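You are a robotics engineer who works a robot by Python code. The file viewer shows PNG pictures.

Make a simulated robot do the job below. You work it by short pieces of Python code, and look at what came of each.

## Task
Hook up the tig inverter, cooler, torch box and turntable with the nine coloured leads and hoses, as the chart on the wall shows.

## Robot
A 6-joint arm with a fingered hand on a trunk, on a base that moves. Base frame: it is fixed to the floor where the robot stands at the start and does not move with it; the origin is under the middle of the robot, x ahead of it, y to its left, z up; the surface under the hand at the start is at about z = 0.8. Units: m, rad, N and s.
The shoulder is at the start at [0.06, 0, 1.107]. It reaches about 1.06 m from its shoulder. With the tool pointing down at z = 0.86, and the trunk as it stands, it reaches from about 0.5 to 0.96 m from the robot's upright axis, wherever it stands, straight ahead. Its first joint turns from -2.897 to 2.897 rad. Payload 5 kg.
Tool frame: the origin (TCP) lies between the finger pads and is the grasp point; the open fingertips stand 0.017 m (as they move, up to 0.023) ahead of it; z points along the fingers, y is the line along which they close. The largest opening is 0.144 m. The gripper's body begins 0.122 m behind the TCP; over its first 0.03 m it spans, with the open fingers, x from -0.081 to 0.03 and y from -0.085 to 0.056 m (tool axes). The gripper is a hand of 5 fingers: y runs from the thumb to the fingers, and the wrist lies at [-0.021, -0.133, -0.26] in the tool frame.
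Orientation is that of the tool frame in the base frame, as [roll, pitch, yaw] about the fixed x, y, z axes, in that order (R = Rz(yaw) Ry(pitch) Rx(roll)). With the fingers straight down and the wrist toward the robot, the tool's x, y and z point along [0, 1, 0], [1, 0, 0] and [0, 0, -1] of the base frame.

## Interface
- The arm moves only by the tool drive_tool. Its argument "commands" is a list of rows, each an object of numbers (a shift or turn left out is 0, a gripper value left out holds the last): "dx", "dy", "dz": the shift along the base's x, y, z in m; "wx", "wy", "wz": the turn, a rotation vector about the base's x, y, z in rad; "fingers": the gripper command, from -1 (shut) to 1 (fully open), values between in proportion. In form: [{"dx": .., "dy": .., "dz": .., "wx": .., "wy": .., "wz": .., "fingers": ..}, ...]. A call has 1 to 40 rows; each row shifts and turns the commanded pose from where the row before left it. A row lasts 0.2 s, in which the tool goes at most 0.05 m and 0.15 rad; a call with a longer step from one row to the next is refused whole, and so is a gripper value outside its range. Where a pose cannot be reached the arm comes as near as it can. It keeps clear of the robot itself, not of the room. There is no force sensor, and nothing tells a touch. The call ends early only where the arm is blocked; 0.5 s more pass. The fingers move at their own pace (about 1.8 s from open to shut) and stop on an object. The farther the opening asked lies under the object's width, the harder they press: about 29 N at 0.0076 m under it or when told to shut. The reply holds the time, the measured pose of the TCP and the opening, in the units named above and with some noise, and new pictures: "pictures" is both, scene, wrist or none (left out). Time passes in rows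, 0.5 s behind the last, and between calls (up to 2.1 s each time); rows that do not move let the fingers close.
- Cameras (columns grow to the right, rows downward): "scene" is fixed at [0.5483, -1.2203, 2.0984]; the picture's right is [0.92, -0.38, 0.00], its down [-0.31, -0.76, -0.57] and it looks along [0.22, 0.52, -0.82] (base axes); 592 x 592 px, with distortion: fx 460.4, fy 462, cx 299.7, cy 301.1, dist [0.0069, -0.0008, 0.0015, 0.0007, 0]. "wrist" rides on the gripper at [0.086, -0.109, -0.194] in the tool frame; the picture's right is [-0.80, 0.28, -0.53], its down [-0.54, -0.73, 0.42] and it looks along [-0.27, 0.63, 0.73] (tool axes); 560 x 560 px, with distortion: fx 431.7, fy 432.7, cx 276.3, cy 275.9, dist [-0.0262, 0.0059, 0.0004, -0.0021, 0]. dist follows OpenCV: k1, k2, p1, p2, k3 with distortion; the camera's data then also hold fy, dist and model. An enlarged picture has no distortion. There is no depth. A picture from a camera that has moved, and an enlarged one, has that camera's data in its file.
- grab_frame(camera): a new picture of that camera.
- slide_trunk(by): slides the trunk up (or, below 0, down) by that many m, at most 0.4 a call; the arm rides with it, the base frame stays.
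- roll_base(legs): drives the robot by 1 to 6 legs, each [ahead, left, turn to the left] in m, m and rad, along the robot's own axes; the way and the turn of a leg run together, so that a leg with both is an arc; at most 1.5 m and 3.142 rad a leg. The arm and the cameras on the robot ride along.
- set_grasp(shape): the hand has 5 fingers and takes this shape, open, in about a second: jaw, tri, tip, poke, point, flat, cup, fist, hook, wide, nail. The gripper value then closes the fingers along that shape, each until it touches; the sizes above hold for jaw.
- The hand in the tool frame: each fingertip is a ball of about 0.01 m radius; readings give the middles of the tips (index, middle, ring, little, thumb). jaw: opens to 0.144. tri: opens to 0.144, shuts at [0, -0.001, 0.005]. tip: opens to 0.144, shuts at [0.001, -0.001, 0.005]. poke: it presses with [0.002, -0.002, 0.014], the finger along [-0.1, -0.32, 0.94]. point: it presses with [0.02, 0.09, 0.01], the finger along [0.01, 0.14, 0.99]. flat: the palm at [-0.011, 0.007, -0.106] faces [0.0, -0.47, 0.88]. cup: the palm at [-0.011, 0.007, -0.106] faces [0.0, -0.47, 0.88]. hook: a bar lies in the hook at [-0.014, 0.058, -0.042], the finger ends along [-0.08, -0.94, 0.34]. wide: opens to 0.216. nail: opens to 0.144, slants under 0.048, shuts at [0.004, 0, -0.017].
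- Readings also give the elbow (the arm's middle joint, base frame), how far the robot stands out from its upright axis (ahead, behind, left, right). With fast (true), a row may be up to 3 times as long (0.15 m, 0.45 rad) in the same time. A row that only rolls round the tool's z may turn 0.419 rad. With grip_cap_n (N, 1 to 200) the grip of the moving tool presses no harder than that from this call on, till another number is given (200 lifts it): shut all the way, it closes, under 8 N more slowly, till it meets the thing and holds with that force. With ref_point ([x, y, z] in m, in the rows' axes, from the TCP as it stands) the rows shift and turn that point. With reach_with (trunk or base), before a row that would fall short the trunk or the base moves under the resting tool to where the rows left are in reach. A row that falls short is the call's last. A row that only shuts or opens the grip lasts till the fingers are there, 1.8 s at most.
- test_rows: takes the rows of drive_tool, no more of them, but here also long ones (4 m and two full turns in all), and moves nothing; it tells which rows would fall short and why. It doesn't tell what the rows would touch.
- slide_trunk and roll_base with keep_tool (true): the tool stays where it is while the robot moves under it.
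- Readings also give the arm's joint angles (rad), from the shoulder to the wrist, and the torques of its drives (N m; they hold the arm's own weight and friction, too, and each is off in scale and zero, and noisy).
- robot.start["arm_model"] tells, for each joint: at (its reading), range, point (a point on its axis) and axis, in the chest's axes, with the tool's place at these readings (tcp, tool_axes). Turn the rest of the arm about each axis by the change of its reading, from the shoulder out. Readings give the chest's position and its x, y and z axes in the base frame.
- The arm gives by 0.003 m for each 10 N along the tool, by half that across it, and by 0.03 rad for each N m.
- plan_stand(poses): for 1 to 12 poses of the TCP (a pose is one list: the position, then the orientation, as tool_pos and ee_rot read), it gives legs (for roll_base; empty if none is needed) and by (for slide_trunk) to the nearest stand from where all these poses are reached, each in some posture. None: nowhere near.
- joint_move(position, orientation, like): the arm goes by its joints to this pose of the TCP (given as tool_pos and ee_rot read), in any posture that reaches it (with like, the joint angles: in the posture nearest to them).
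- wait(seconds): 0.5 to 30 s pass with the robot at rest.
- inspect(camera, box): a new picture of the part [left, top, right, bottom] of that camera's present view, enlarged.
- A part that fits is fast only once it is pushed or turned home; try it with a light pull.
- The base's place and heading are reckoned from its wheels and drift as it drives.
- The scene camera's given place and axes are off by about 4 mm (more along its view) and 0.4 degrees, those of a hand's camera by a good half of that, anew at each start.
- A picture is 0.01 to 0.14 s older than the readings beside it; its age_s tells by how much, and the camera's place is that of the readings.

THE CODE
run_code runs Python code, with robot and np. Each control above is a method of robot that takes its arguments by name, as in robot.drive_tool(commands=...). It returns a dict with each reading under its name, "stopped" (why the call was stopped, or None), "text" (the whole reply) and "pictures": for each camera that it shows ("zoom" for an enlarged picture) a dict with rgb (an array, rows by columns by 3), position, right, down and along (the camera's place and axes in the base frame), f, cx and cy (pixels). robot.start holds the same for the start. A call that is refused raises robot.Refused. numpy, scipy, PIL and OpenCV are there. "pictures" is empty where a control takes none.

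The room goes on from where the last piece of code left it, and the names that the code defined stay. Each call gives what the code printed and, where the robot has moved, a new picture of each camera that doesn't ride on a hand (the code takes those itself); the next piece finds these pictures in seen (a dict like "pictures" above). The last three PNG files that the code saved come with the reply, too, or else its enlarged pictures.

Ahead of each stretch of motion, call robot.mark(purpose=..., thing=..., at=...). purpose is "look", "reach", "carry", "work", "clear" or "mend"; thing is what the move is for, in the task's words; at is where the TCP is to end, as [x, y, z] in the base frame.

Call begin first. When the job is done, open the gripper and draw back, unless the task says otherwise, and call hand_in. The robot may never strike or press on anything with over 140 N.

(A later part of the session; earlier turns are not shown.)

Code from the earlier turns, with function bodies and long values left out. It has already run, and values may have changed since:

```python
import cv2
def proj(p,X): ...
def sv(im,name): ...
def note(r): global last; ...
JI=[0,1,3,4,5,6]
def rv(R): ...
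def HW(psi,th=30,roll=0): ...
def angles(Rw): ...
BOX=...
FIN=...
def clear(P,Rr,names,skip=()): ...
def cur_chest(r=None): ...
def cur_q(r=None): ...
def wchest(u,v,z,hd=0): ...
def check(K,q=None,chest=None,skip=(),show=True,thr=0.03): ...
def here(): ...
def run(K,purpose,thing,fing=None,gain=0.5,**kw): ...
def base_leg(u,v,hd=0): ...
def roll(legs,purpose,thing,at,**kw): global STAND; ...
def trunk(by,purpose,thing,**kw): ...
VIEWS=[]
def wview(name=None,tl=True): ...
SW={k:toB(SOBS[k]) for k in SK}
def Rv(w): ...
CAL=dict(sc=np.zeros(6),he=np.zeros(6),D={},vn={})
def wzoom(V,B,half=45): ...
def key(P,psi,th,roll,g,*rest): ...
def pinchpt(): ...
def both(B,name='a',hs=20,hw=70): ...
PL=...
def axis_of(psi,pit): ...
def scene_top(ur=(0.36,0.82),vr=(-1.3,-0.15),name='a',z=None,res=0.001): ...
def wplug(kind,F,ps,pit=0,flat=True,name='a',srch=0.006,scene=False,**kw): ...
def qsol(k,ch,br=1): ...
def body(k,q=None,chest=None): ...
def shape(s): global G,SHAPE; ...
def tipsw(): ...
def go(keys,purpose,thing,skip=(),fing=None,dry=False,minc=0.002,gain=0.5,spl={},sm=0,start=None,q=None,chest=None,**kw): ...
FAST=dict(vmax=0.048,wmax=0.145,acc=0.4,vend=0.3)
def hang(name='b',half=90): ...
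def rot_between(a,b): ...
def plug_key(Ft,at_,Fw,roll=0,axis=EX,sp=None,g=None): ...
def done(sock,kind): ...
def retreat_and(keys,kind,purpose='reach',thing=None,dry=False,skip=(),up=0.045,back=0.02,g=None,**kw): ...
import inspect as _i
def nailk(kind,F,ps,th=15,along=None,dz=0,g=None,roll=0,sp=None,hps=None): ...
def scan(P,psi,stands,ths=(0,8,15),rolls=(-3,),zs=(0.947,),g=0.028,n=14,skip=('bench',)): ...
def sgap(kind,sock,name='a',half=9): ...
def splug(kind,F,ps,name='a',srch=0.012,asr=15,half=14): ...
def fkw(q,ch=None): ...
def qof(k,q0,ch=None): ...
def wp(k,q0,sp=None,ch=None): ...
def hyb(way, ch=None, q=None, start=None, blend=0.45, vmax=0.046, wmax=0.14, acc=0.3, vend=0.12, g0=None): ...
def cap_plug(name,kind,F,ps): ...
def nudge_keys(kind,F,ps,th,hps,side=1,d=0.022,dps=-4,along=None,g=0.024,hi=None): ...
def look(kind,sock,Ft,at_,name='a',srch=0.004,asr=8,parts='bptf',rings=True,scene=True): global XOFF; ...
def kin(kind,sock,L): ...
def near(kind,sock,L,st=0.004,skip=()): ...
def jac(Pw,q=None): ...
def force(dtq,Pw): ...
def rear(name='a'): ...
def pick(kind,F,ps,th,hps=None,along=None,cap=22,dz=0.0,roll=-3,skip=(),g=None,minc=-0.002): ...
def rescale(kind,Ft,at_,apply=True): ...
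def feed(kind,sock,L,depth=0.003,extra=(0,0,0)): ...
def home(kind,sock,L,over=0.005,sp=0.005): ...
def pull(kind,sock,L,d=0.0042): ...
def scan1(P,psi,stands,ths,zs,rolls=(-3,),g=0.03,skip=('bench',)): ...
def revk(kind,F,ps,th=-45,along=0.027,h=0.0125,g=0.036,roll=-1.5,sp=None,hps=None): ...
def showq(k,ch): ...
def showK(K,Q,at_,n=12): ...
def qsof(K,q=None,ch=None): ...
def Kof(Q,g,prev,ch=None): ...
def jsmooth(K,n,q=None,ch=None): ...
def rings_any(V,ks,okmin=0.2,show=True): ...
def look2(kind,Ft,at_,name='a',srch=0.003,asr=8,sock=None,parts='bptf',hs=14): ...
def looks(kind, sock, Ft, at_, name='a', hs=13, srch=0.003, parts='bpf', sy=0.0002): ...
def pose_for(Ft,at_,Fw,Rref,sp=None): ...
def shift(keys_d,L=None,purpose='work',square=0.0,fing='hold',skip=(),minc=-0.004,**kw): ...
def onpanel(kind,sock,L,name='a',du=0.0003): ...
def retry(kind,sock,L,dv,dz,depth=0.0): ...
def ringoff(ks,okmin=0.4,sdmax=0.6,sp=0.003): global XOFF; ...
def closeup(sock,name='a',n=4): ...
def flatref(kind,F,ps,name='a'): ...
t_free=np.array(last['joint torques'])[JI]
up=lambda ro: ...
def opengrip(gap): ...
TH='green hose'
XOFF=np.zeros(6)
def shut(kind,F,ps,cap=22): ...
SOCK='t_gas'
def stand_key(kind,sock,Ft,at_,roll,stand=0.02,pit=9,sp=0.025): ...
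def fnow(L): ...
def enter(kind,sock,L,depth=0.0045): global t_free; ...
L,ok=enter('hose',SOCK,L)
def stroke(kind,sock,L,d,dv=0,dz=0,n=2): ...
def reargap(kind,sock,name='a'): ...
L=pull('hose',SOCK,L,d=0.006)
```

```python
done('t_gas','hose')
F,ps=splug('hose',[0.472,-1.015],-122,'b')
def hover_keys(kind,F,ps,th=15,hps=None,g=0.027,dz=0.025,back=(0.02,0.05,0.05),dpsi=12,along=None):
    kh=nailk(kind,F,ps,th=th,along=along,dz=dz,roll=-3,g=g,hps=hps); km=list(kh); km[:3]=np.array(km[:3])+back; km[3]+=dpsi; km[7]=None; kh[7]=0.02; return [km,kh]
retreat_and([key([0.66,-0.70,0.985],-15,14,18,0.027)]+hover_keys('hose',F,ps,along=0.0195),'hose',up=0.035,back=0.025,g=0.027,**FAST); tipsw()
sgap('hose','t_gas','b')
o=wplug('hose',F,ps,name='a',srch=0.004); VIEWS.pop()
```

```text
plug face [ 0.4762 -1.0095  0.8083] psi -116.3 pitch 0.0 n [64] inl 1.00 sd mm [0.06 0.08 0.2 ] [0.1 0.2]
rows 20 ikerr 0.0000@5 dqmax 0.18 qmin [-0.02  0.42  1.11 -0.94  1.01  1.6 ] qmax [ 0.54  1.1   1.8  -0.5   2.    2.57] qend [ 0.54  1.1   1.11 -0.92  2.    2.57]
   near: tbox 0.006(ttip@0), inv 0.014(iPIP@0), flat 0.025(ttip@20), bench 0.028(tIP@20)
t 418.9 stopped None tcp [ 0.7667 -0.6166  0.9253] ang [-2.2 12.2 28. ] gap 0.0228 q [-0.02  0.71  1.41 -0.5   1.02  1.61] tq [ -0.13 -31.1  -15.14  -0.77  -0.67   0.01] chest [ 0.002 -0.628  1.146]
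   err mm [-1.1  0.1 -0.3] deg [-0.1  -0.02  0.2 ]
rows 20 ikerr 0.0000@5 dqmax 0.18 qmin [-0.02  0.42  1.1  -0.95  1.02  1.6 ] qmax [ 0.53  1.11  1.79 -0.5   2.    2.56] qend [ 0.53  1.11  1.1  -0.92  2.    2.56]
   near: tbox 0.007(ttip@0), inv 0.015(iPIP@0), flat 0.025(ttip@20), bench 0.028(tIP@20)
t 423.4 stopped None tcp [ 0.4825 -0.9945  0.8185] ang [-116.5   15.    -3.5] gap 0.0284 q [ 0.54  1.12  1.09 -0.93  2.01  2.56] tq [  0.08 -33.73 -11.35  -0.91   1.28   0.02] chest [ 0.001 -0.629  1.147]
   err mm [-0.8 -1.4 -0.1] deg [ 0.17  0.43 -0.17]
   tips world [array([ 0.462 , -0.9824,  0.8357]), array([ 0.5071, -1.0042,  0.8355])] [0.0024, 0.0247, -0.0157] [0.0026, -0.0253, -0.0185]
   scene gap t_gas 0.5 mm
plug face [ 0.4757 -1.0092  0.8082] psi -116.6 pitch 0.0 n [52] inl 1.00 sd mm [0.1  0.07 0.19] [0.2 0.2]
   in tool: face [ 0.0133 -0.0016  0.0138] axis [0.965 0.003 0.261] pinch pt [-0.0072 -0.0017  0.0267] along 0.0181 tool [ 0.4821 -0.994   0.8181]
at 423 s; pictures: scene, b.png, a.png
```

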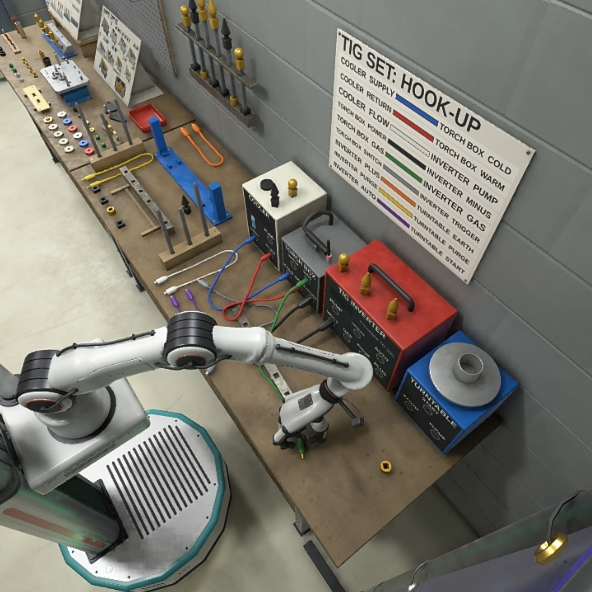

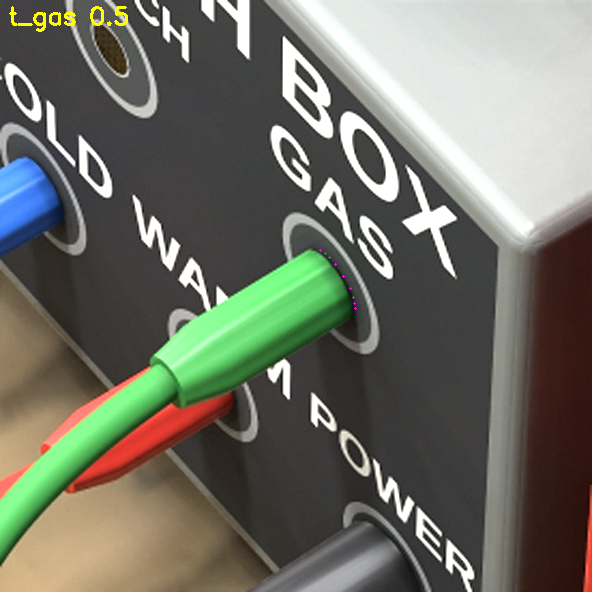

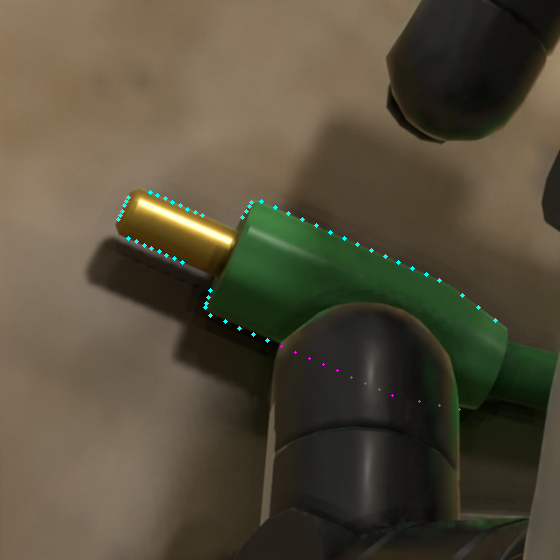

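```python
scene_top((0.3,1.0),(-1.35,0.0),'a')
print(np.round(here(),4),cur_q().round(2))
```

```text
[   0.4829   -0.9938    0.8186 -116.3647   15.0196   -3.2319    0.027 ] [ 0.54  1.12  1.09 -0.93  2.01  2.56]
at 423 s; pictures: a.png
```

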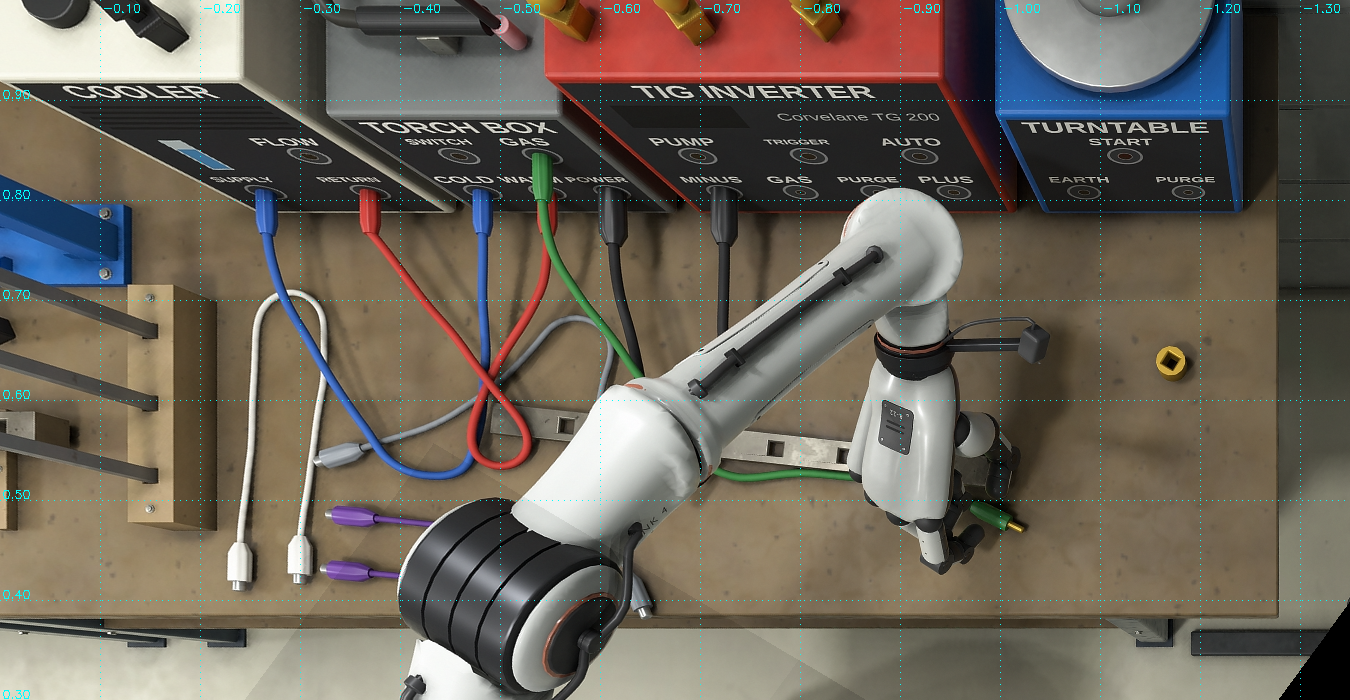

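```python
F,ps=o[0],o[1]
Ft,at_=pick('hose',F,ps,15,along=0.0195,dz=0.003)
print(Ft.round(4),at_.round(3))
SOCK='i_gas'; S=SW[SOCK]
for ro in (14,20,28):
    k=stand_key('hose',SOCK,Ft,at_,ro,stand=0.02,pit=10); print(ro,np.round(k[:6],3)); 
    ks=plug_key(Ft,at_,S,ro); check([np.array(ks[:7])],q=qsol(np.array(ks[:7]),cur_chest()))
```

```text
rows 3 ikerr 0.0000@0 dqmax 0.02 qmin [ 0.54  1.11  1.09 -0.93  1.97  2.56] qmax [ 0.54  1.15  1.09 -0.9   2.01  2.59] qend [ 0.54  1.15  1.09 -0.9   1.97  2.59]
   near: flat 0.012(ttip@3)
t 425.3 stopped None tcp [ 0.4827 -0.9926  0.797 ] ang [-116.5   15.3   -2.7] gap 0.0286 q [ 0.53  1.14  1.09 -0.9   1.96  2.6 ] tq [ -0.48 -32.6  -11.45  -0.86   1.32   0.04] chest [ 0.001 -0.629  1.147]
   err mm [ 1.2 -0.4  0.5] deg [-0.42 -0.14  0.12]
   tips world [array([ 0.4621, -0.9803,  0.8139]), array([ 0.5072, -1.0022,  0.8143])] [0.0024, 0.0247, -0.0157] [0.0026, -0.0253, -0.0185]
   touch [-0.  -0.3  0.7]
t 427.0 stopped None tcp [ 0.4826 -0.9926  0.7969] ang [-116.5   15.3   -2.7] gap 0.0089 q [ 0.53  1.14  1.09 -0.9   1.96  2.6 ] tq [ -0.12 -33.33 -11.2   -0.87   1.17  -0.06] chest [ 0.001 -0.629  1.147]
   tips [0.0051, 0.0118, -0.0158] [0.0025, -0.017, -0.0179]
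   tips world [array([ 0.4724, -0.9884,  0.814 ]), array([ 0.4996, -0.9985,  0.814 ])] [0.0051, 0.0118, -0.0158] [0.0025, -0.017, -0.0179]
plug face [ 0.4781 -1.0116  0.808 ] psi -110.7 pitch 0.0 n [49] inl 0.96 sd mm [0.11 0.07 0.19] [0.2 0.2]
   in tool: face [ 0.0215 -0.0037 -0.0064] axis [ 0.961 -0.1    0.257] pinch pt [-0.0017 -0.0016  0.0058] along 0.0211 tool [ 0.4828 -0.9926  0.7963]
[ 0.0215 -0.0037 -0.0064] [ 0.961 -0.1    0.257]
14 [ 0.732 -0.821  0.845 -3.352 23.858 14.738]
rows 0 ikerr 0.0000@0 dqmax 0.00 qmin [ 0.18  0.87  1.37 -0.83  0.88  1.78] qmax [ 0.18  0.87  1.37 -0.83  0.88  1.78] qend [ 0.18  0.87  1.37 -0.83  0.88  1.78]
   near: inv -0.001(cam@0), F2 0.004(cam@0), P_i_minus 0.013(tIP@0), F3 0.027(cam@0)
20 [ 0.732 -0.819  0.845 -2.404 23.547 20.639]
rows 0 ikerr 0.0000@0 dqmax 0.00 qmin [ 0.22  0.87  1.35 -0.65  0.87  1.63] qmax [ 0.22  0.87  1.35 -0.65  0.87  1.63] qend [ 0.22  0.87  1.35 -0.65  0.87  1.63]
   near: inv 0.003(cam@0), F3 0.004(cam@0), P_i_minus 0.018(tIP@0), F2 0.027(cam@0)
28 [ 0.732 -0.818  0.845 -1.124 23.281 28.514]
rows 0 ikerr 0.0000@0 dqmax 0.00 qmin [ 0.28  0.89  1.3  -0.44  0.89  1.42] qmax [ 0.28  0.89  1.3  -0.44  0.89  1.42] qend [ 0.28  0.89  1.3  -0.44  0.89  1.42]
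   near: F3 -0.020(cam@0), inv 0.006(cam@0), P_i_minus 0.025(tIP@0)
at 427 s; pictures: scene, b.png
```

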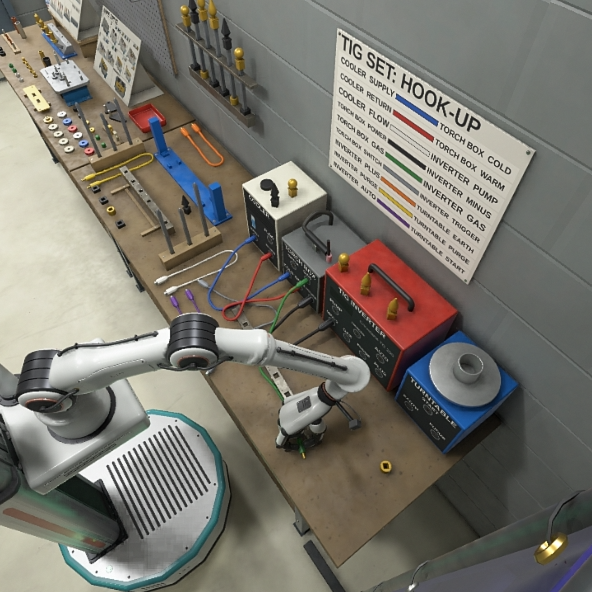

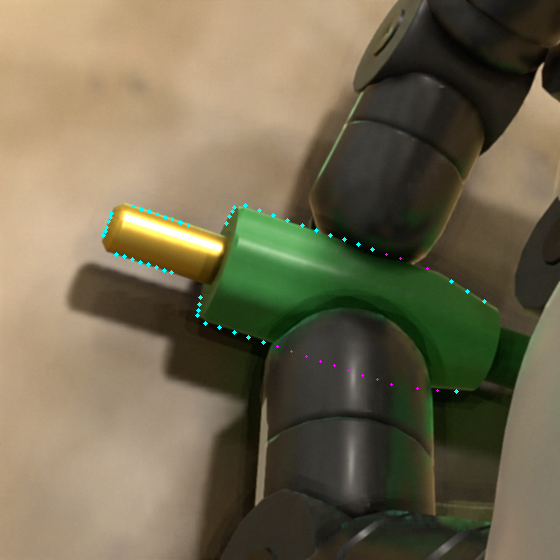

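```python
print(FIN); print(BOX['inv'])
for ro in range(10,50,3):
    ks=plug_key(Ft,at_,S,ro); k=np.array(ks[:7]); q=qsol(k,cur_chest()); c=clear(*body(k,q,cur_chest()))
    cam=k[:3]+HW(*k[3:6])@[0.086,-0.109,-0.194]
    print(ro,cam.round(3),', '.join('%s %.3f(%s)'%(n,*b) for n,b in sorted(c.items(),key=lambda x:x[1][0]) if b[0]<0.03))
```

```text
{'F1': [0.82, -0.41, 1.0705, 0.09], 'F2': [0.826, -0.728, 1.0705, 0.063], 'F3': [0.826, -0.825, 1.0705, 0.084], 'F4': [0.826, -0.925, 1.0705, 0.084], 'F5': [0.89, -0.405, 1.0705, 0.063], 'F6': [0.662, 0.005, 0.8, 0.088]}
[0.785, 0.985, -1.018, -0.699, 0.8, 1.07]
10 [ 0.809 -0.754  1.072] F2 -0.010(cam), inv -0.006(cam), P_i_minus 0.009(tIP)
13 [ 0.809 -0.766  1.076] inv -0.002(cam), F2 0.001(cam), P_i_minus 0.012(tIP)
16 [ 0.809 -0.777  1.078] inv 0.001(cam), F2 0.012(cam), P_i_minus 0.015(tIP), F3 0.020(cam)
19 [ 0.809 -0.788  1.08 ] inv 0.003(cam), F3 0.008(cam), P_i_minus 0.017(tIP), F2 0.023(cam)
22 [ 0.809 -0.8    1.082] F3 -0.003(cam), inv 0.005(cam), P_i_minus 0.020(tIP)
25 [ 0.809 -0.812  1.082] F3 -0.013(cam), inv 0.005(cam), P_i_minus 0.023(tIP)
28 [ 0.809 -0.823  1.083] F3 -0.020(cam), inv 0.006(cam), P_i_minus 0.025(tIP)
31 [ 0.809 -0.835  1.082] F3 -0.018(cam), inv 0.006(cam), P_i_minus 0.028(tIP)
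34 [ 0.809 -0.847  1.081] F3 -0.009(cam), inv 0.005(cam)
37 [ 0.809 -0.858  1.08 ] F3 0.002(cam), inv 0.003(cam)
40 [ 0.809 -0.87   1.077] inv 0.001(cam), F3 0.013(cam), F4 0.021(cam), bench 0.030(iDIP)
43 [ 0.809 -0.881  1.075] inv -0.002(cam), F4 0.010(cam), F3 0.025(cam), bench 0.028(iDIP)
46 [ 0.809 -0.892  1.071] inv -0.006(cam), F4 -0.001(cam), bench 0.026(iDIP)
49 [ 0.809 -0.903  1.067] F4 -0.011(cam), inv -0.010(cam), bench 0.024(iDIP)
at 427 s; pictures: none, as the robot has not moved
```

```python
RO=19
ks=stand_key('hose',SOCK,Ft,at_,RO,stand=0.02,pit=10); h=here()
k1=list(h); k1[2]+=0.03; k1[0]+=0.003;k1[1]+=0.006; k1[3]+=4; k1+= [0.03]
k2=[0.56,-0.95,0.875,-75,17,4,h[6],None]
k3=[0.66,-0.86,0.868,-22,21,14,h[6],None]
K=go([k1,k2,k3,ks],'carry',TH,fing='hold',skip=['bench'],dry=True,spl=FAST)
for k in K: print(k[:6].round(3))
```

```text
rows 18 ikerr 0.0000@18 dqmax 0.12 qmin [ 0.22  0.63  1.09 -1.04  0.48  2.03] qmax [ 0.53  1.14  1.8  -0.8   1.96  2.6 ] qend [ 0.24  0.72  1.69 -0.8   0.48  2.03]
   near: flat 0.014(ttip@0), P_i_minus 0.018(tIP@18)
[   0.482   -0.992    0.797 -116.572   15.063   -2.937]
[   0.484   -0.989    0.814 -114.168   15.064   -2.933]
[   0.493   -0.982    0.832 -108.551   15.27    -2.195]
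[   0.508   -0.975    0.842 -100.773   15.671   -0.759]
[  0.524  -0.967   0.852 -92.865  16.079   0.702]
[  0.54   -0.959   0.861 -84.949  16.511   2.167]
[  0.556  -0.949   0.867 -77.023  16.984   3.641]
[  0.571  -0.938   0.871 -69.086  17.498   5.125]
[  0.586  -0.926   0.873 -61.136  18.054   6.617]
[  0.601  -0.913   0.872 -53.171  18.647   8.119]
[  0.616  -0.899   0.871 -45.191  19.25    9.624]
[  0.631  -0.886   0.87  -37.195  19.853  11.133]
[  0.647  -0.872   0.869 -29.195  20.465  12.657]
[  0.662  -0.861   0.866 -22.898  21.046  14.032]
[  0.674  -0.853   0.863 -18.663  21.504  15.075]
[  0.688  -0.844   0.859 -14.514  22.005  16.19 ]
[  0.703  -0.836   0.854 -10.37   22.551  17.384]
[ 0.719 -0.827  0.849 -6.218 23.105 18.592]
[ 0.732 -0.82   0.845 -2.562 23.593 19.655]
at 427 s; pictures: none, as the robot has not moved
```

```python
go([k1,k2,k3,ks],'carry',TH,fing='hold',skip=['bench'],spl=FAST); tipsw()
L=look('hose',SOCK,Ft,at_,asr=12)
```

```text
rows 18 ikerr 0.0000@18 dqmax 0.12 qmin [ 0.22  0.63  1.09 -1.04  0.48  2.03] qmax [ 0.53  1.14  1.8  -0.8   1.96  2.6 ] qend [ 0.24  0.72  1.69 -0.8   0.48  2.03]
   near: flat 0.014(ttip@0), P_i_minus 0.018(tIP@18)
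t 431.0 stopped None tcp [ 0.7331 -0.8191  0.8446] ang [-2.4 23.5 19.8] gap 0.0064 q [ 0.25  0.73  1.68 -0.78  0.48  2.01] tq [  0.26 -29.43 -12.97  -0.68  -0.8    0.01] chest [ 0.001 -0.629  1.146]
   err mm [ 0.9  0.5 -0.2] deg [0.18 0.11 0.2 ]
   tips world [array([ 0.7304, -0.8362,  0.8556]), array([ 0.7286, -0.8089,  0.8667])] [0.0047, 0.0124, -0.0156] [0.0025, -0.017, -0.0179]
   rings ['i_gas', 'i_purge', 'i_trigger', 'i_pump', 'i_plus'] shift [ 0.7  0.6 -0.2] res 0.5
plug face [ 0.7509 -0.8207  0.8565] psi -4.2 pitch 10.5 n [46, 32] inl 0.97 sd mm [0.04 0.03 0.13] [0.2 0.5]
   tip-socket mm [-18.4  -0.   -0. ] face gap 34.1 | in tool [ 0.0212 -0.0023 -0.0048] [ 0.974 -0.035  0.223] th 12.9 e 8.5 along 20.7 | tool-cmd [ 0.9  1.7 -1. ]
at 431 s; pictures: scene, a.png
```

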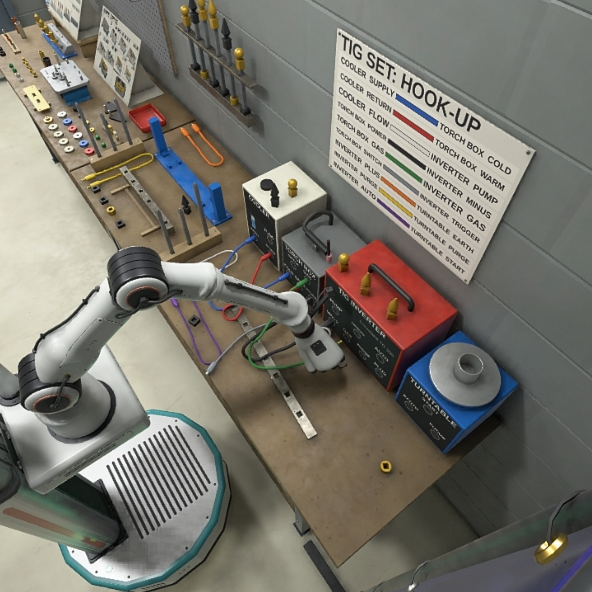

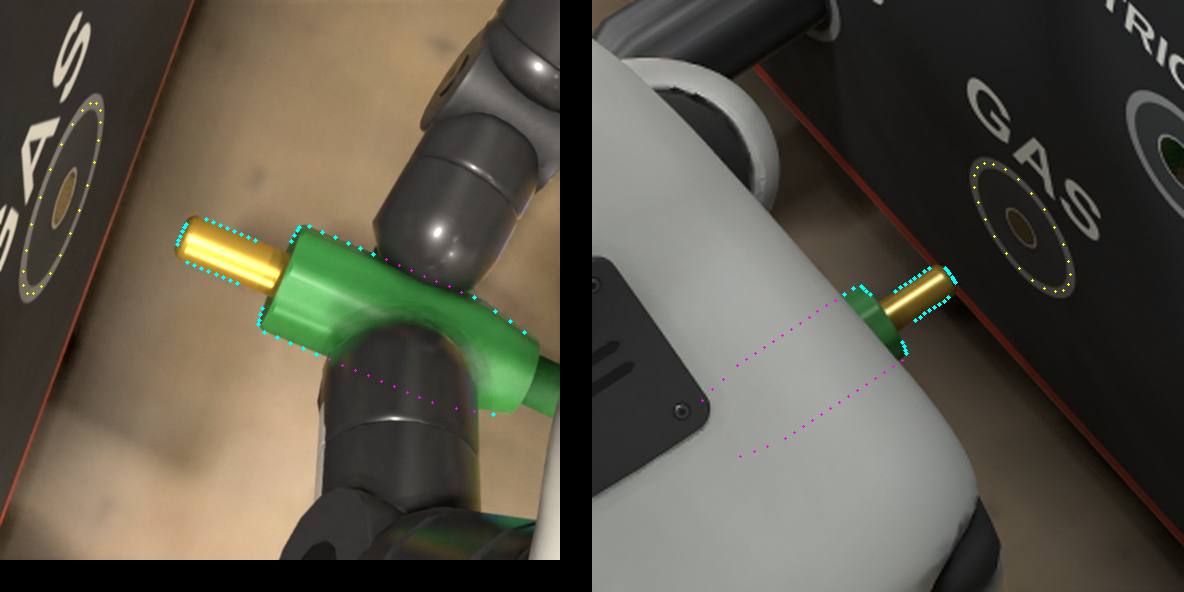

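```python
for pit in (0,2,3):
  for ro in (16,18,20):
    ks=plug_key(L['Ft'],L['at'],S,ro,axis=axis_of(0,np.radians(pit))); k=np.array(ks[:7]); q=qsol(k,cur_chest()); c=clear(*body(k,q,cur_chest()))
    cam=k[:3]+HW(*k[3:6])@[0.086,-0.109,-0.194]
    print(pit,ro,k[3:6].round(1),cam.round(3),', '.join('%s %.3f(%s)'%(n,*b) for n,b in sorted(c.items(),key=lambda x:x[1][0]) if b[0]<0.03))
```

```text
0 16 [-2.1 12.3 16. ] [ 0.81  -0.775  1.08 ] inv 0.002(cam), F2 0.010(cam), P_i_minus 0.017(tIP), F3 0.022(cam)
0 18 [-2.1 12.3 18. ] [ 0.81  -0.783  1.081] inv 0.004(cam), F3 0.014(cam), F2 0.017(cam), P_i_minus 0.019(tIP)
0 20 [-2.1 12.2 20. ] [ 0.81  -0.79   1.083] inv 0.005(cam), F3 0.006(cam), P_i_minus 0.020(tIP), F2 0.025(cam)
2 16 [-1.5 14.4 16.1] [ 0.802 -0.775  1.081] inv 0.003(cam), F2 0.013(cam), P_i_minus 0.016(tIP), F3 0.024(cam)
2 18 [-1.4 14.4 18.1] [ 0.802 -0.783  1.082] inv 0.005(cam), F3 0.017(cam), P_i_minus 0.018(tIP), F2 0.020(cam)
2 20 [-1.4 14.3 20. ] [ 0.802 -0.79   1.083] inv 0.006(cam), F3 0.010(cam), P_i_minus 0.020(tIP), F2 0.028(cam)
3 16 [-1.2 15.5 16.1] [ 0.798 -0.775  1.081] inv 0.003(cam), F2 0.015(cam), P_i_minus 0.016(tIP), F3 0.026(cam)
3 18 [-1.1 15.4 18.1] [ 0.798 -0.783  1.082] inv 0.005(cam), P_i_minus 0.018(tIP), F3 0.019(cam), F2 0.022(cam)
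3 20 [-1.  15.4 20.1] [ 0.798 -0.79   1.084] inv 0.006(cam), F3 0.012(cam), P_i_minus 0.020(tIP), F2 0.029(cam)
at 431 s; pictures: none, as the robot has not moved
```

```python
AXT=axis_of(0,np.radians(1.5))
def shift(keys_d,L=None,purpose='work',square=0.0,fing='hold',skip=(),minc=-0.004,**kw):
    k=np.array(here()); Rw=HW(*k[3:6]); p=k[:3]; a=k[3:6]
    if square and L is not None:
        dR=Rv(square*rv(rot_between(L['a'],AXT))); tip=p+(L['tip']-L['pw']); p=tip+dR@(p-tip); a=angles(dR@Rw); a+=360*np.round((k[3:6]-a)/360)
    return go([list(p+np.array(d))+list(a)+[k[6],sp] for d,sp in keys_d],purpose,TH,fing=fing,gain=0,skip=skip,minc=minc,spl=dict(acc=0.25,vend=0.06),**kw)
L,ok=enter('hose',SOCK,L)
V=wview(tl=False); VIEWS.pop(); sv(np.array(V['w']['rgb']),'a')
```

```text
rows 5 ikerr 0.0000@0 dqmax 0.11 qmin [ 0.24  0.72  1.47 -0.79  0.48  1.61] qmax [ 0.24  0.8   1.69 -0.65  0.75  2.02] qend [ 0.24  0.8   1.47 -0.65  0.75  1.61]
   near: inv 0.006(cam@5), P_i_minus 0.017(tIP@0), F3 0.022(cam@5)
t 432.4 stopped None tcp [ 0.745  -0.8205  0.8483] ang [-1.5 13.8 19.5] gap 0.0064 q [ 0.24  0.8   1.47 -0.64  0.76  1.61] tq [  0.72 -32.54 -14.38  -0.76  -0.83   0.03] chest [ 0.002 -0.629  1.146]
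   err mm [-0.8  1.4 -1.8] deg [0.18 0.21 0.03]
   by kinematics: tip-socket [-4.1  0.9 -0.8] gap 20.0 axis [-0.1  1.4]
rows 4 ikerr 0.0000@0 dqmax 0.01 qmin [ 0.24  0.8   1.44 -0.65  0.75  1.6 ] qmax [ 0.24  0.82  1.47 -0.64  0.77  1.61] qend [ 0.24  0.82  1.44 -0.64  0.77  1.6 ]
   near: inv 0.006(cam@0), F3 0.016(cam@4), P_i_minus 0.021(tIP@0)
t 433.5 stopped None tcp [ 0.7533 -0.8209  0.8487] ang [-1.4 13.7 19.4] gap 0.0063 q [ 0.24  0.82  1.44 -0.64  0.78  1.59] tq [  0.89 -34.09 -15.88  -1.03  -1.32   0.15] chest [ 0.001 -0.629  1.146]
   err mm [-1.   1.9 -2.3] deg [0.13 0.22 0.13]
   force [-1.8  1.  -1.3]
   by kinematics: tip-socket [4.2 0.2 0.5] gap 11.7 axis [0.  1.4]
   entered True
at 434 s; pictures: scene, a.png
```

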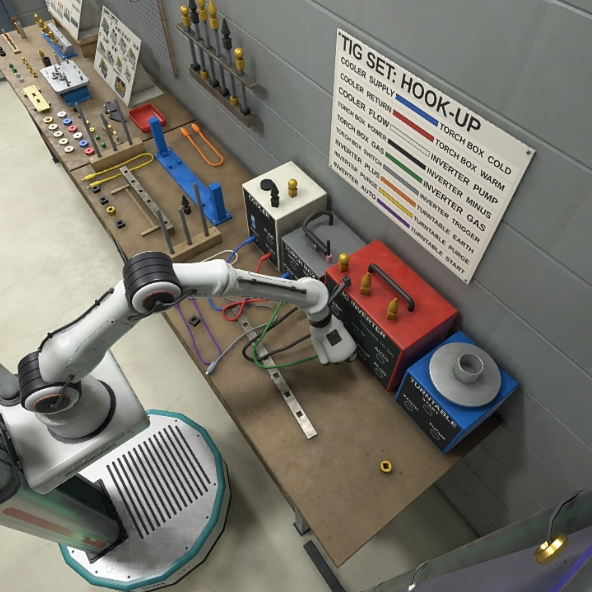

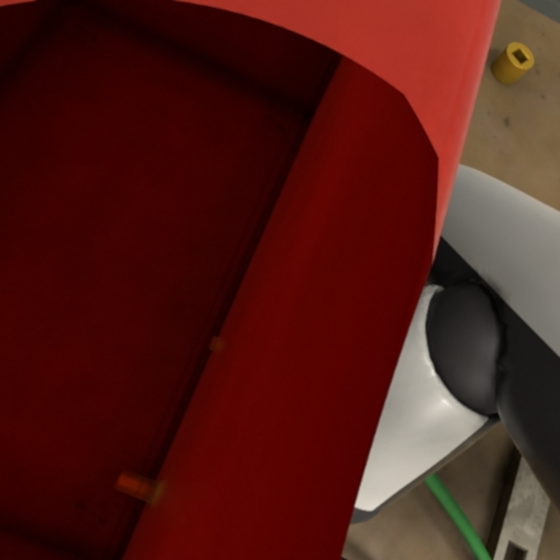

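```python
L=stroke('hose',SOCK,L,0.0215)
L=pull('hose',SOCK,L,d=0.006)
```

```text
rows 0 ikerr 0.0000@0 dqmax 0.00 qmin [ 0.23  0.87  1.34 -0.64  0.83  1.56] qmax [ 0.23  0.87  1.34 -0.64  0.83  1.56] qend [ 0.23  0.87  1.34 -0.64  0.83  1.56]
   near: inv -0.001(ttip@0), F3 0.005(cam@0)
t 434.4 stopped None tcp [ 0.7685 -0.8213  0.8501] ang [-1.8 13.6 19.6] gap 0.0047 q [ 0.23  0.87  1.36 -0.64  0.82  1.57] tq [ -1.67 -37.59 -23.07  -1.08  -4.28   0.57] chest [ 0.001 -0.628  1.148]
   err mm [-7.4  1.5 -0.9] deg [ 0.25  0.32 -0.19]
   tips world [array([ 0.7688, -0.8384,  0.8613]), array([ 0.765 , -0.8118,  0.8721])] [0.0047, 0.0124, -0.0156] [0.0005, -0.0162, -0.018]
   force [-15.8   1.5  -1.3]
   by kinematics: tip-socket [19.1 -0.5  0.3] gap -3.2 axis [-0.2  1.3]
rows 3 ikerr 0.0000@0 dqmax 0.02 qmin [ 0.23  0.85  1.33 -0.64  0.79  1.56] qmax [ 0.24  0.88  1.39 -0.64  0.83  1.58] qend [ 0.24  0.85  1.39 -0.64  0.79  1.58]
   near: inv -0.001(ttip@0), F3 0.005(cam@0), P_i_minus 0.022(tIP@0), F2 0.024(cam@0)
t 435.2 stopped None tcp [ 0.7661 -0.8204  0.8499] ang [-1.7 13.9 19.4] gap 0.0045 q [ 0.23  0.85  1.38 -0.64  0.8   1.58] tq [  1.24 -33.06 -12.67  -1.04   0.74  -0.38] chest [ 0.003 -0.629  1.146]
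   err mm [ 3.6  2.4 -1.1] deg [ 0.11  0.05 -0.16]
   force [ 9.4 -1.3 -4.9]
   by kinematics: tip-socket [17.2 -0.   0.7] gap -1.2 axis [-0.2  1.5]
at 435 s; pictures: scene
```

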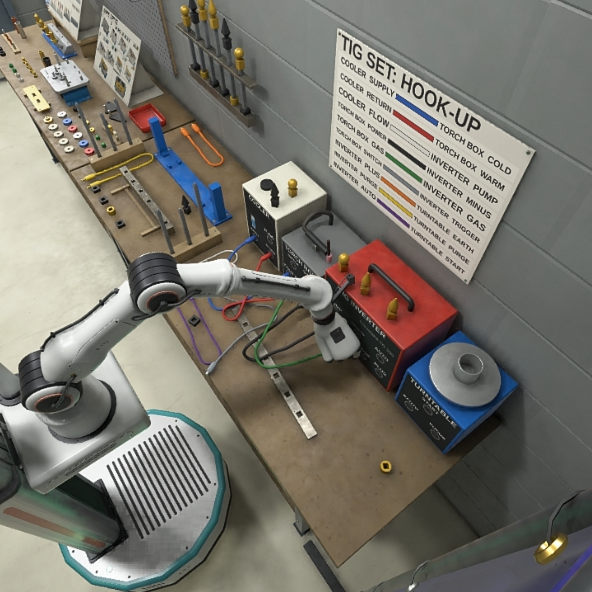

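```python
done('i_gas','hose')
print(look.__code__.co_filename, shift.__code__.co_filename, scan.__code__.co_filename)
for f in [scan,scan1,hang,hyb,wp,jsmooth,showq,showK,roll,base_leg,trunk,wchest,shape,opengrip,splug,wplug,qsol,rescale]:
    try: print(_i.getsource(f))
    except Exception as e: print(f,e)
```

```text
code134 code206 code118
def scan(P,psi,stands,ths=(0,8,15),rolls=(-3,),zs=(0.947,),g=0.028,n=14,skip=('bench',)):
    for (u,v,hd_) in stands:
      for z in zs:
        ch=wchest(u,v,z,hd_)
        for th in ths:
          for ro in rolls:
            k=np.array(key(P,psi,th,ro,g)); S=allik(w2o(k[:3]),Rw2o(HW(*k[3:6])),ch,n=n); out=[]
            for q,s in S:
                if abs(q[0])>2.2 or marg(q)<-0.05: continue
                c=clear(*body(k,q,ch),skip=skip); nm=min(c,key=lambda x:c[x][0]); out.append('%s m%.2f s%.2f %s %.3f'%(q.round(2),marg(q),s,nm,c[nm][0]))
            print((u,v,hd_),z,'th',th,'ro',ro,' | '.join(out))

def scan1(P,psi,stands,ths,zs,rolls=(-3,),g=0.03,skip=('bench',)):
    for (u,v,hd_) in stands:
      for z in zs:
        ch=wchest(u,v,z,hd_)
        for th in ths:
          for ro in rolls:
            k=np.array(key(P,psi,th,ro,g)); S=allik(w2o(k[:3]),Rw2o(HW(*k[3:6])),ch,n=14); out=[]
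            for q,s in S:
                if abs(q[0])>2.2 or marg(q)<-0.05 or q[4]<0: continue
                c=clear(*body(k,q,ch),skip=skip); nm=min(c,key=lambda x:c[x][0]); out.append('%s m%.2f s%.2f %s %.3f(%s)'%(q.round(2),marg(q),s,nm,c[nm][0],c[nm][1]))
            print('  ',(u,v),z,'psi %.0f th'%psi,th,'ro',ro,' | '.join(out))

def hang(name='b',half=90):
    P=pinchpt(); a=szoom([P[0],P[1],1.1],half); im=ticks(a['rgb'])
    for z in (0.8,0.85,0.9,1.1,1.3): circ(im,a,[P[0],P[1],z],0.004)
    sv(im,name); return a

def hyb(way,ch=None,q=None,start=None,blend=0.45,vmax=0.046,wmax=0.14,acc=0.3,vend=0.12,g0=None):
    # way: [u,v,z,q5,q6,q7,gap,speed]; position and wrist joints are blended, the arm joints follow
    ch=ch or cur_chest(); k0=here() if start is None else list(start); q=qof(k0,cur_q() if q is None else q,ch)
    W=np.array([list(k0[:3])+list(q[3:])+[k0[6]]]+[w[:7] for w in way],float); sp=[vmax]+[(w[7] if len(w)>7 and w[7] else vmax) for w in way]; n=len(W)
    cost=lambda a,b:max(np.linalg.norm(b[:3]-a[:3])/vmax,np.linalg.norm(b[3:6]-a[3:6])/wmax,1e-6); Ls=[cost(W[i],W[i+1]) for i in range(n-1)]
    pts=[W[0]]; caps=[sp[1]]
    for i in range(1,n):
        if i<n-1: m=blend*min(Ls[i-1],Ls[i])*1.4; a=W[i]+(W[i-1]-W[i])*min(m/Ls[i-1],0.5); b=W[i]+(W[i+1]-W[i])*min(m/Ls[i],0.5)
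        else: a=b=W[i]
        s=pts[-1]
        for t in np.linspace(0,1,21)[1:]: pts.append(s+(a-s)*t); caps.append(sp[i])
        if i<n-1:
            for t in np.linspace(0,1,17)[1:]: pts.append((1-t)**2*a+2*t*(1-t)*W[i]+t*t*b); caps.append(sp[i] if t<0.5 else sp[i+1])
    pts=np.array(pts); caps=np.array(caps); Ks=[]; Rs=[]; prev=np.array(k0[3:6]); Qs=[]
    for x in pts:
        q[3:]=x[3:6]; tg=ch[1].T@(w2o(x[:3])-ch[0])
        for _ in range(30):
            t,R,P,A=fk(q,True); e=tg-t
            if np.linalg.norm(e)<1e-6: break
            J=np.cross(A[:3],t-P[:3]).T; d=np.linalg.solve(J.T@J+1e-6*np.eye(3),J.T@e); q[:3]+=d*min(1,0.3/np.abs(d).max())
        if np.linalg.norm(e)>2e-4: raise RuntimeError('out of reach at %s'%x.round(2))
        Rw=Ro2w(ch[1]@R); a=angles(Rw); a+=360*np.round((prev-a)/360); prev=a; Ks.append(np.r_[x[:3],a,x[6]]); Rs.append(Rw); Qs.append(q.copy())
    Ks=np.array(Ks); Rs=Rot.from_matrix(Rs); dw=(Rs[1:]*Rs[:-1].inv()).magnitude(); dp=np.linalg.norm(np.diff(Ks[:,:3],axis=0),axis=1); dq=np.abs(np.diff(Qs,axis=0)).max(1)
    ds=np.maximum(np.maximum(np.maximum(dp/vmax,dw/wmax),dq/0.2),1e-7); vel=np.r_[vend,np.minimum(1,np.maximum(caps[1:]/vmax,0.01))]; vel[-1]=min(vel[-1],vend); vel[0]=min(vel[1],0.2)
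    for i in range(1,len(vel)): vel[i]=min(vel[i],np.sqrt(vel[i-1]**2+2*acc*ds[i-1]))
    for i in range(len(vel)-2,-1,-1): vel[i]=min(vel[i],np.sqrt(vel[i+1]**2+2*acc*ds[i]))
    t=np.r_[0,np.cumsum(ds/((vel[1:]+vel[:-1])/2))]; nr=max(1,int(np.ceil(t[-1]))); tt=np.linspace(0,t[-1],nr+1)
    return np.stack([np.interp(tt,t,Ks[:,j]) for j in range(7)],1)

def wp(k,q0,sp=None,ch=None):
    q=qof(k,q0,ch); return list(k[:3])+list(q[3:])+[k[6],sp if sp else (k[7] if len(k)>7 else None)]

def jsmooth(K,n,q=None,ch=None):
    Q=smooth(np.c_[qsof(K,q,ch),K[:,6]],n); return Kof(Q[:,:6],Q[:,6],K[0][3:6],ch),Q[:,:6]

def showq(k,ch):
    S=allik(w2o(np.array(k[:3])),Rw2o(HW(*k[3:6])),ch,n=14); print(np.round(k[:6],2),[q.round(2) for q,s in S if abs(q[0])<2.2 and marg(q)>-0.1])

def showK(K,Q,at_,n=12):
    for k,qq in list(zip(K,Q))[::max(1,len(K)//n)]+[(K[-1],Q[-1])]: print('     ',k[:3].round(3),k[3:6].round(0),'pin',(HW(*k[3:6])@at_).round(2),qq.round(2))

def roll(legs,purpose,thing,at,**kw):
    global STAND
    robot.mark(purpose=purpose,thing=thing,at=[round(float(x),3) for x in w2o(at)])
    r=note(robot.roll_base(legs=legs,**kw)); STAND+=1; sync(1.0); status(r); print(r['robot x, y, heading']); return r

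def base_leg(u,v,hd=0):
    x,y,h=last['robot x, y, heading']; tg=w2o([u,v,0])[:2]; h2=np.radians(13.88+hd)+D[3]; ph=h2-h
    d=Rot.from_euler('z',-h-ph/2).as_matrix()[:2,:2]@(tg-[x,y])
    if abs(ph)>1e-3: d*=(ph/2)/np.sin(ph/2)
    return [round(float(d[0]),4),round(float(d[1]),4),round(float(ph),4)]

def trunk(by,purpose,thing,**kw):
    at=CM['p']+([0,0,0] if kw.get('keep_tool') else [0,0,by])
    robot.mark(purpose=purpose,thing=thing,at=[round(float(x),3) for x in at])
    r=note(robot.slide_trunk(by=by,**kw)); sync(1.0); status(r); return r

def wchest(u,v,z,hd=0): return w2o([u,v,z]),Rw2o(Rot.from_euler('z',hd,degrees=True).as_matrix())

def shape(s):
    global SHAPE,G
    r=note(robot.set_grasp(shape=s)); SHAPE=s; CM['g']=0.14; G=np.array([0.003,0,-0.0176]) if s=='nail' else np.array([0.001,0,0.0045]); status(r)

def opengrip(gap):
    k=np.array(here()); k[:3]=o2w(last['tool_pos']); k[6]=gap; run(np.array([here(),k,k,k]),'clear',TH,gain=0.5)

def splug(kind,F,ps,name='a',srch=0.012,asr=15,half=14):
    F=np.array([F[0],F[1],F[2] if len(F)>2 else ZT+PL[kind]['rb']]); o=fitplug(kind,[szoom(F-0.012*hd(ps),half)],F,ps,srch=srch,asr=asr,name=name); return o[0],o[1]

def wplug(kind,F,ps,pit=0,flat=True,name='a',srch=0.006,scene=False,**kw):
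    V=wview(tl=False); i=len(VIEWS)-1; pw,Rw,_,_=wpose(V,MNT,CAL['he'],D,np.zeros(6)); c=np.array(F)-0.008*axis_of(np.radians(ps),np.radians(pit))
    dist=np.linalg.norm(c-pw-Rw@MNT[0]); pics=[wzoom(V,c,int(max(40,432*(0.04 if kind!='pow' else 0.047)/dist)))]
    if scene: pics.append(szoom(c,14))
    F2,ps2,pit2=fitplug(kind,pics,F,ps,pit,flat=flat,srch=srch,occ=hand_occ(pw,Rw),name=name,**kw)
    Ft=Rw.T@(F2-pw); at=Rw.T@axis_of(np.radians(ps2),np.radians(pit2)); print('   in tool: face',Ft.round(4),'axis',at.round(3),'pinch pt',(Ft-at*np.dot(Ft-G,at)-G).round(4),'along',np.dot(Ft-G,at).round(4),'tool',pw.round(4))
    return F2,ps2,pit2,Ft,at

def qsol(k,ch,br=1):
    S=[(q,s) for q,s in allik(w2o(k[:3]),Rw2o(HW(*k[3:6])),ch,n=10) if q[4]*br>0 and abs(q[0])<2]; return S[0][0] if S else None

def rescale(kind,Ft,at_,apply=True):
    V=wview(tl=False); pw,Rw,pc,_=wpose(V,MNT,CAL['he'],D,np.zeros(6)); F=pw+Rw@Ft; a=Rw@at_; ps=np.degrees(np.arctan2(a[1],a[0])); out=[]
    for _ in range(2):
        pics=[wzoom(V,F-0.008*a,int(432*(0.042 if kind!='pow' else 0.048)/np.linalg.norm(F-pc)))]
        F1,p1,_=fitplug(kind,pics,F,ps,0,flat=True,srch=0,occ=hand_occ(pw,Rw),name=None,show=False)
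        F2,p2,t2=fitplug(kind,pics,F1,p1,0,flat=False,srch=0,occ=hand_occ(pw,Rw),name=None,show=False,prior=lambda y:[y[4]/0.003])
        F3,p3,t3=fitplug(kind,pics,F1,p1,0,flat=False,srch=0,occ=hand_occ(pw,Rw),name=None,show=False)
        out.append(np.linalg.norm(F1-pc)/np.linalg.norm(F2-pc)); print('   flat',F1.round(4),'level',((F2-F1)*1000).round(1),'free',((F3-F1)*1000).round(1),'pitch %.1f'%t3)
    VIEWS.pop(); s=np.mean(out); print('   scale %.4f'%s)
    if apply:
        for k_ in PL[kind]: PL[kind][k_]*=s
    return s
at 435 s; pictures: none, as the robot has not moved
```

```python
import linecache
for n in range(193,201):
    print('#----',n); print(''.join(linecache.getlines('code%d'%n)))
scene_top((0.3,1.0),(-0.4,0.8),'a')
```

```text
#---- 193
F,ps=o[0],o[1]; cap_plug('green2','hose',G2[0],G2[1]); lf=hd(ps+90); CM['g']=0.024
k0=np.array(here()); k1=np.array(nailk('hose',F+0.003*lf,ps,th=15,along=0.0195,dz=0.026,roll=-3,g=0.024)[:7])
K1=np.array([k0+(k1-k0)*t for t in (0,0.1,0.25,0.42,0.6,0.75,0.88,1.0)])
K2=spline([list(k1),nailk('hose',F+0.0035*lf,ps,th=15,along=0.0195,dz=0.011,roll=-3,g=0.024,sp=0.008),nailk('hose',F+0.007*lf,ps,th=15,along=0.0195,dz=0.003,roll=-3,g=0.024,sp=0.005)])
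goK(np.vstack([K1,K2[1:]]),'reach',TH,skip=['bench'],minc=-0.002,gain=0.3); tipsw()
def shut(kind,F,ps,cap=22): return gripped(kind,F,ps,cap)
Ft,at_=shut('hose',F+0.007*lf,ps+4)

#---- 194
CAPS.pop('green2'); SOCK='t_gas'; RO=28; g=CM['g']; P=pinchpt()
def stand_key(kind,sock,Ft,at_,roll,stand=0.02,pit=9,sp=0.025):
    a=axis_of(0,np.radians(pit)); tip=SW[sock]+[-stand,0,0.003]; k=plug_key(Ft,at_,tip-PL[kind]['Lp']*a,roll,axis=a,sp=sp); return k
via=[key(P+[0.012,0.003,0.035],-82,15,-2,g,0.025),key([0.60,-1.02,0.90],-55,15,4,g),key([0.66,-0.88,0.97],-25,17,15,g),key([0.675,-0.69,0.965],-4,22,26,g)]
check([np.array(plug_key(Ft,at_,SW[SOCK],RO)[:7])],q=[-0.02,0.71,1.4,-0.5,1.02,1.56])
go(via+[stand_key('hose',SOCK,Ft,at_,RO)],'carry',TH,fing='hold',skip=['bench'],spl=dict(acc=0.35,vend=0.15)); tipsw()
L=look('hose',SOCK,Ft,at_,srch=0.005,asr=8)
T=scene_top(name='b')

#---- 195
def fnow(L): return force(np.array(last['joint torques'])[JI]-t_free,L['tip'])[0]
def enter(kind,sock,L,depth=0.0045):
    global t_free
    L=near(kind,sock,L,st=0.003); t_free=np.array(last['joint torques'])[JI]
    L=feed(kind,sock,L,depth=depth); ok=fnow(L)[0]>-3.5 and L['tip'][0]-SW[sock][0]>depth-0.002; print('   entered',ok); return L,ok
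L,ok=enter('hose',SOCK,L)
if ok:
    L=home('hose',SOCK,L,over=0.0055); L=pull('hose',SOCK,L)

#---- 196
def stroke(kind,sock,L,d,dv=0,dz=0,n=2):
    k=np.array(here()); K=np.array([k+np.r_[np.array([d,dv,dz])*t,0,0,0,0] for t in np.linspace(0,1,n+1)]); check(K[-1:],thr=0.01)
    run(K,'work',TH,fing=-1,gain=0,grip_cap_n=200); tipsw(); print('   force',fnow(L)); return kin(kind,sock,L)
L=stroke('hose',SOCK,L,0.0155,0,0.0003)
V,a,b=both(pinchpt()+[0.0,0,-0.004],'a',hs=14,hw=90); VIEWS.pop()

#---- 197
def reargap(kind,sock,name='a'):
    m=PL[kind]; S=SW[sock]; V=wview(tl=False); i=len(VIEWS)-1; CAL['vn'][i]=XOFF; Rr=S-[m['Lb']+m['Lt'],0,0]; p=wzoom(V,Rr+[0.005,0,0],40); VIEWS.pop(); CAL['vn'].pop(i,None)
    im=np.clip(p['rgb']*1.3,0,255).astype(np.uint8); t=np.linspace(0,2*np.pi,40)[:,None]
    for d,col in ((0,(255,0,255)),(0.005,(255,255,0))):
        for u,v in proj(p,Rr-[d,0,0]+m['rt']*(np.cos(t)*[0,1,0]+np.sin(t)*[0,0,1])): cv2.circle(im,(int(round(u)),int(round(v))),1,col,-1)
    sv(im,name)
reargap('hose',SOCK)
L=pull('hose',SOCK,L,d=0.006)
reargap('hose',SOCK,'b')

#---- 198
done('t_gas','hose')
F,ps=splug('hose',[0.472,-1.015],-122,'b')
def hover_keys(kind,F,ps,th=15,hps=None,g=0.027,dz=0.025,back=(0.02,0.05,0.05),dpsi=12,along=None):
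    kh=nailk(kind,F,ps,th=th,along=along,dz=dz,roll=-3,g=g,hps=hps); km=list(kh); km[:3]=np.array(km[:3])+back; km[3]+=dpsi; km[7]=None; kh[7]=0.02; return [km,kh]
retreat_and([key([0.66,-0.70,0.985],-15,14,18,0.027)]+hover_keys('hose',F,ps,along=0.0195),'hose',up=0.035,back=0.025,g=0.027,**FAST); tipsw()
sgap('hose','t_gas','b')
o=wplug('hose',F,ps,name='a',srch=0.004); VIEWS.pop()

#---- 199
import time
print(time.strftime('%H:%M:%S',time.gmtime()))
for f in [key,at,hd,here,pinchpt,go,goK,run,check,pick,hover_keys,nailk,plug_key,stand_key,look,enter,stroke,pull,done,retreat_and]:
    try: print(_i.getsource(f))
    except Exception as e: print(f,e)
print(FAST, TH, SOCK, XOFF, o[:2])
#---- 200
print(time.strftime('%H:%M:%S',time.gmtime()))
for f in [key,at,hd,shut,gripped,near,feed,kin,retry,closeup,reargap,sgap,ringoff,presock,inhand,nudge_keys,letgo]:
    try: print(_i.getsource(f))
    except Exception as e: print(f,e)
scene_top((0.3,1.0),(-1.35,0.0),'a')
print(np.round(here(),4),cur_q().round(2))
at 435 s; pictures: a.png
```

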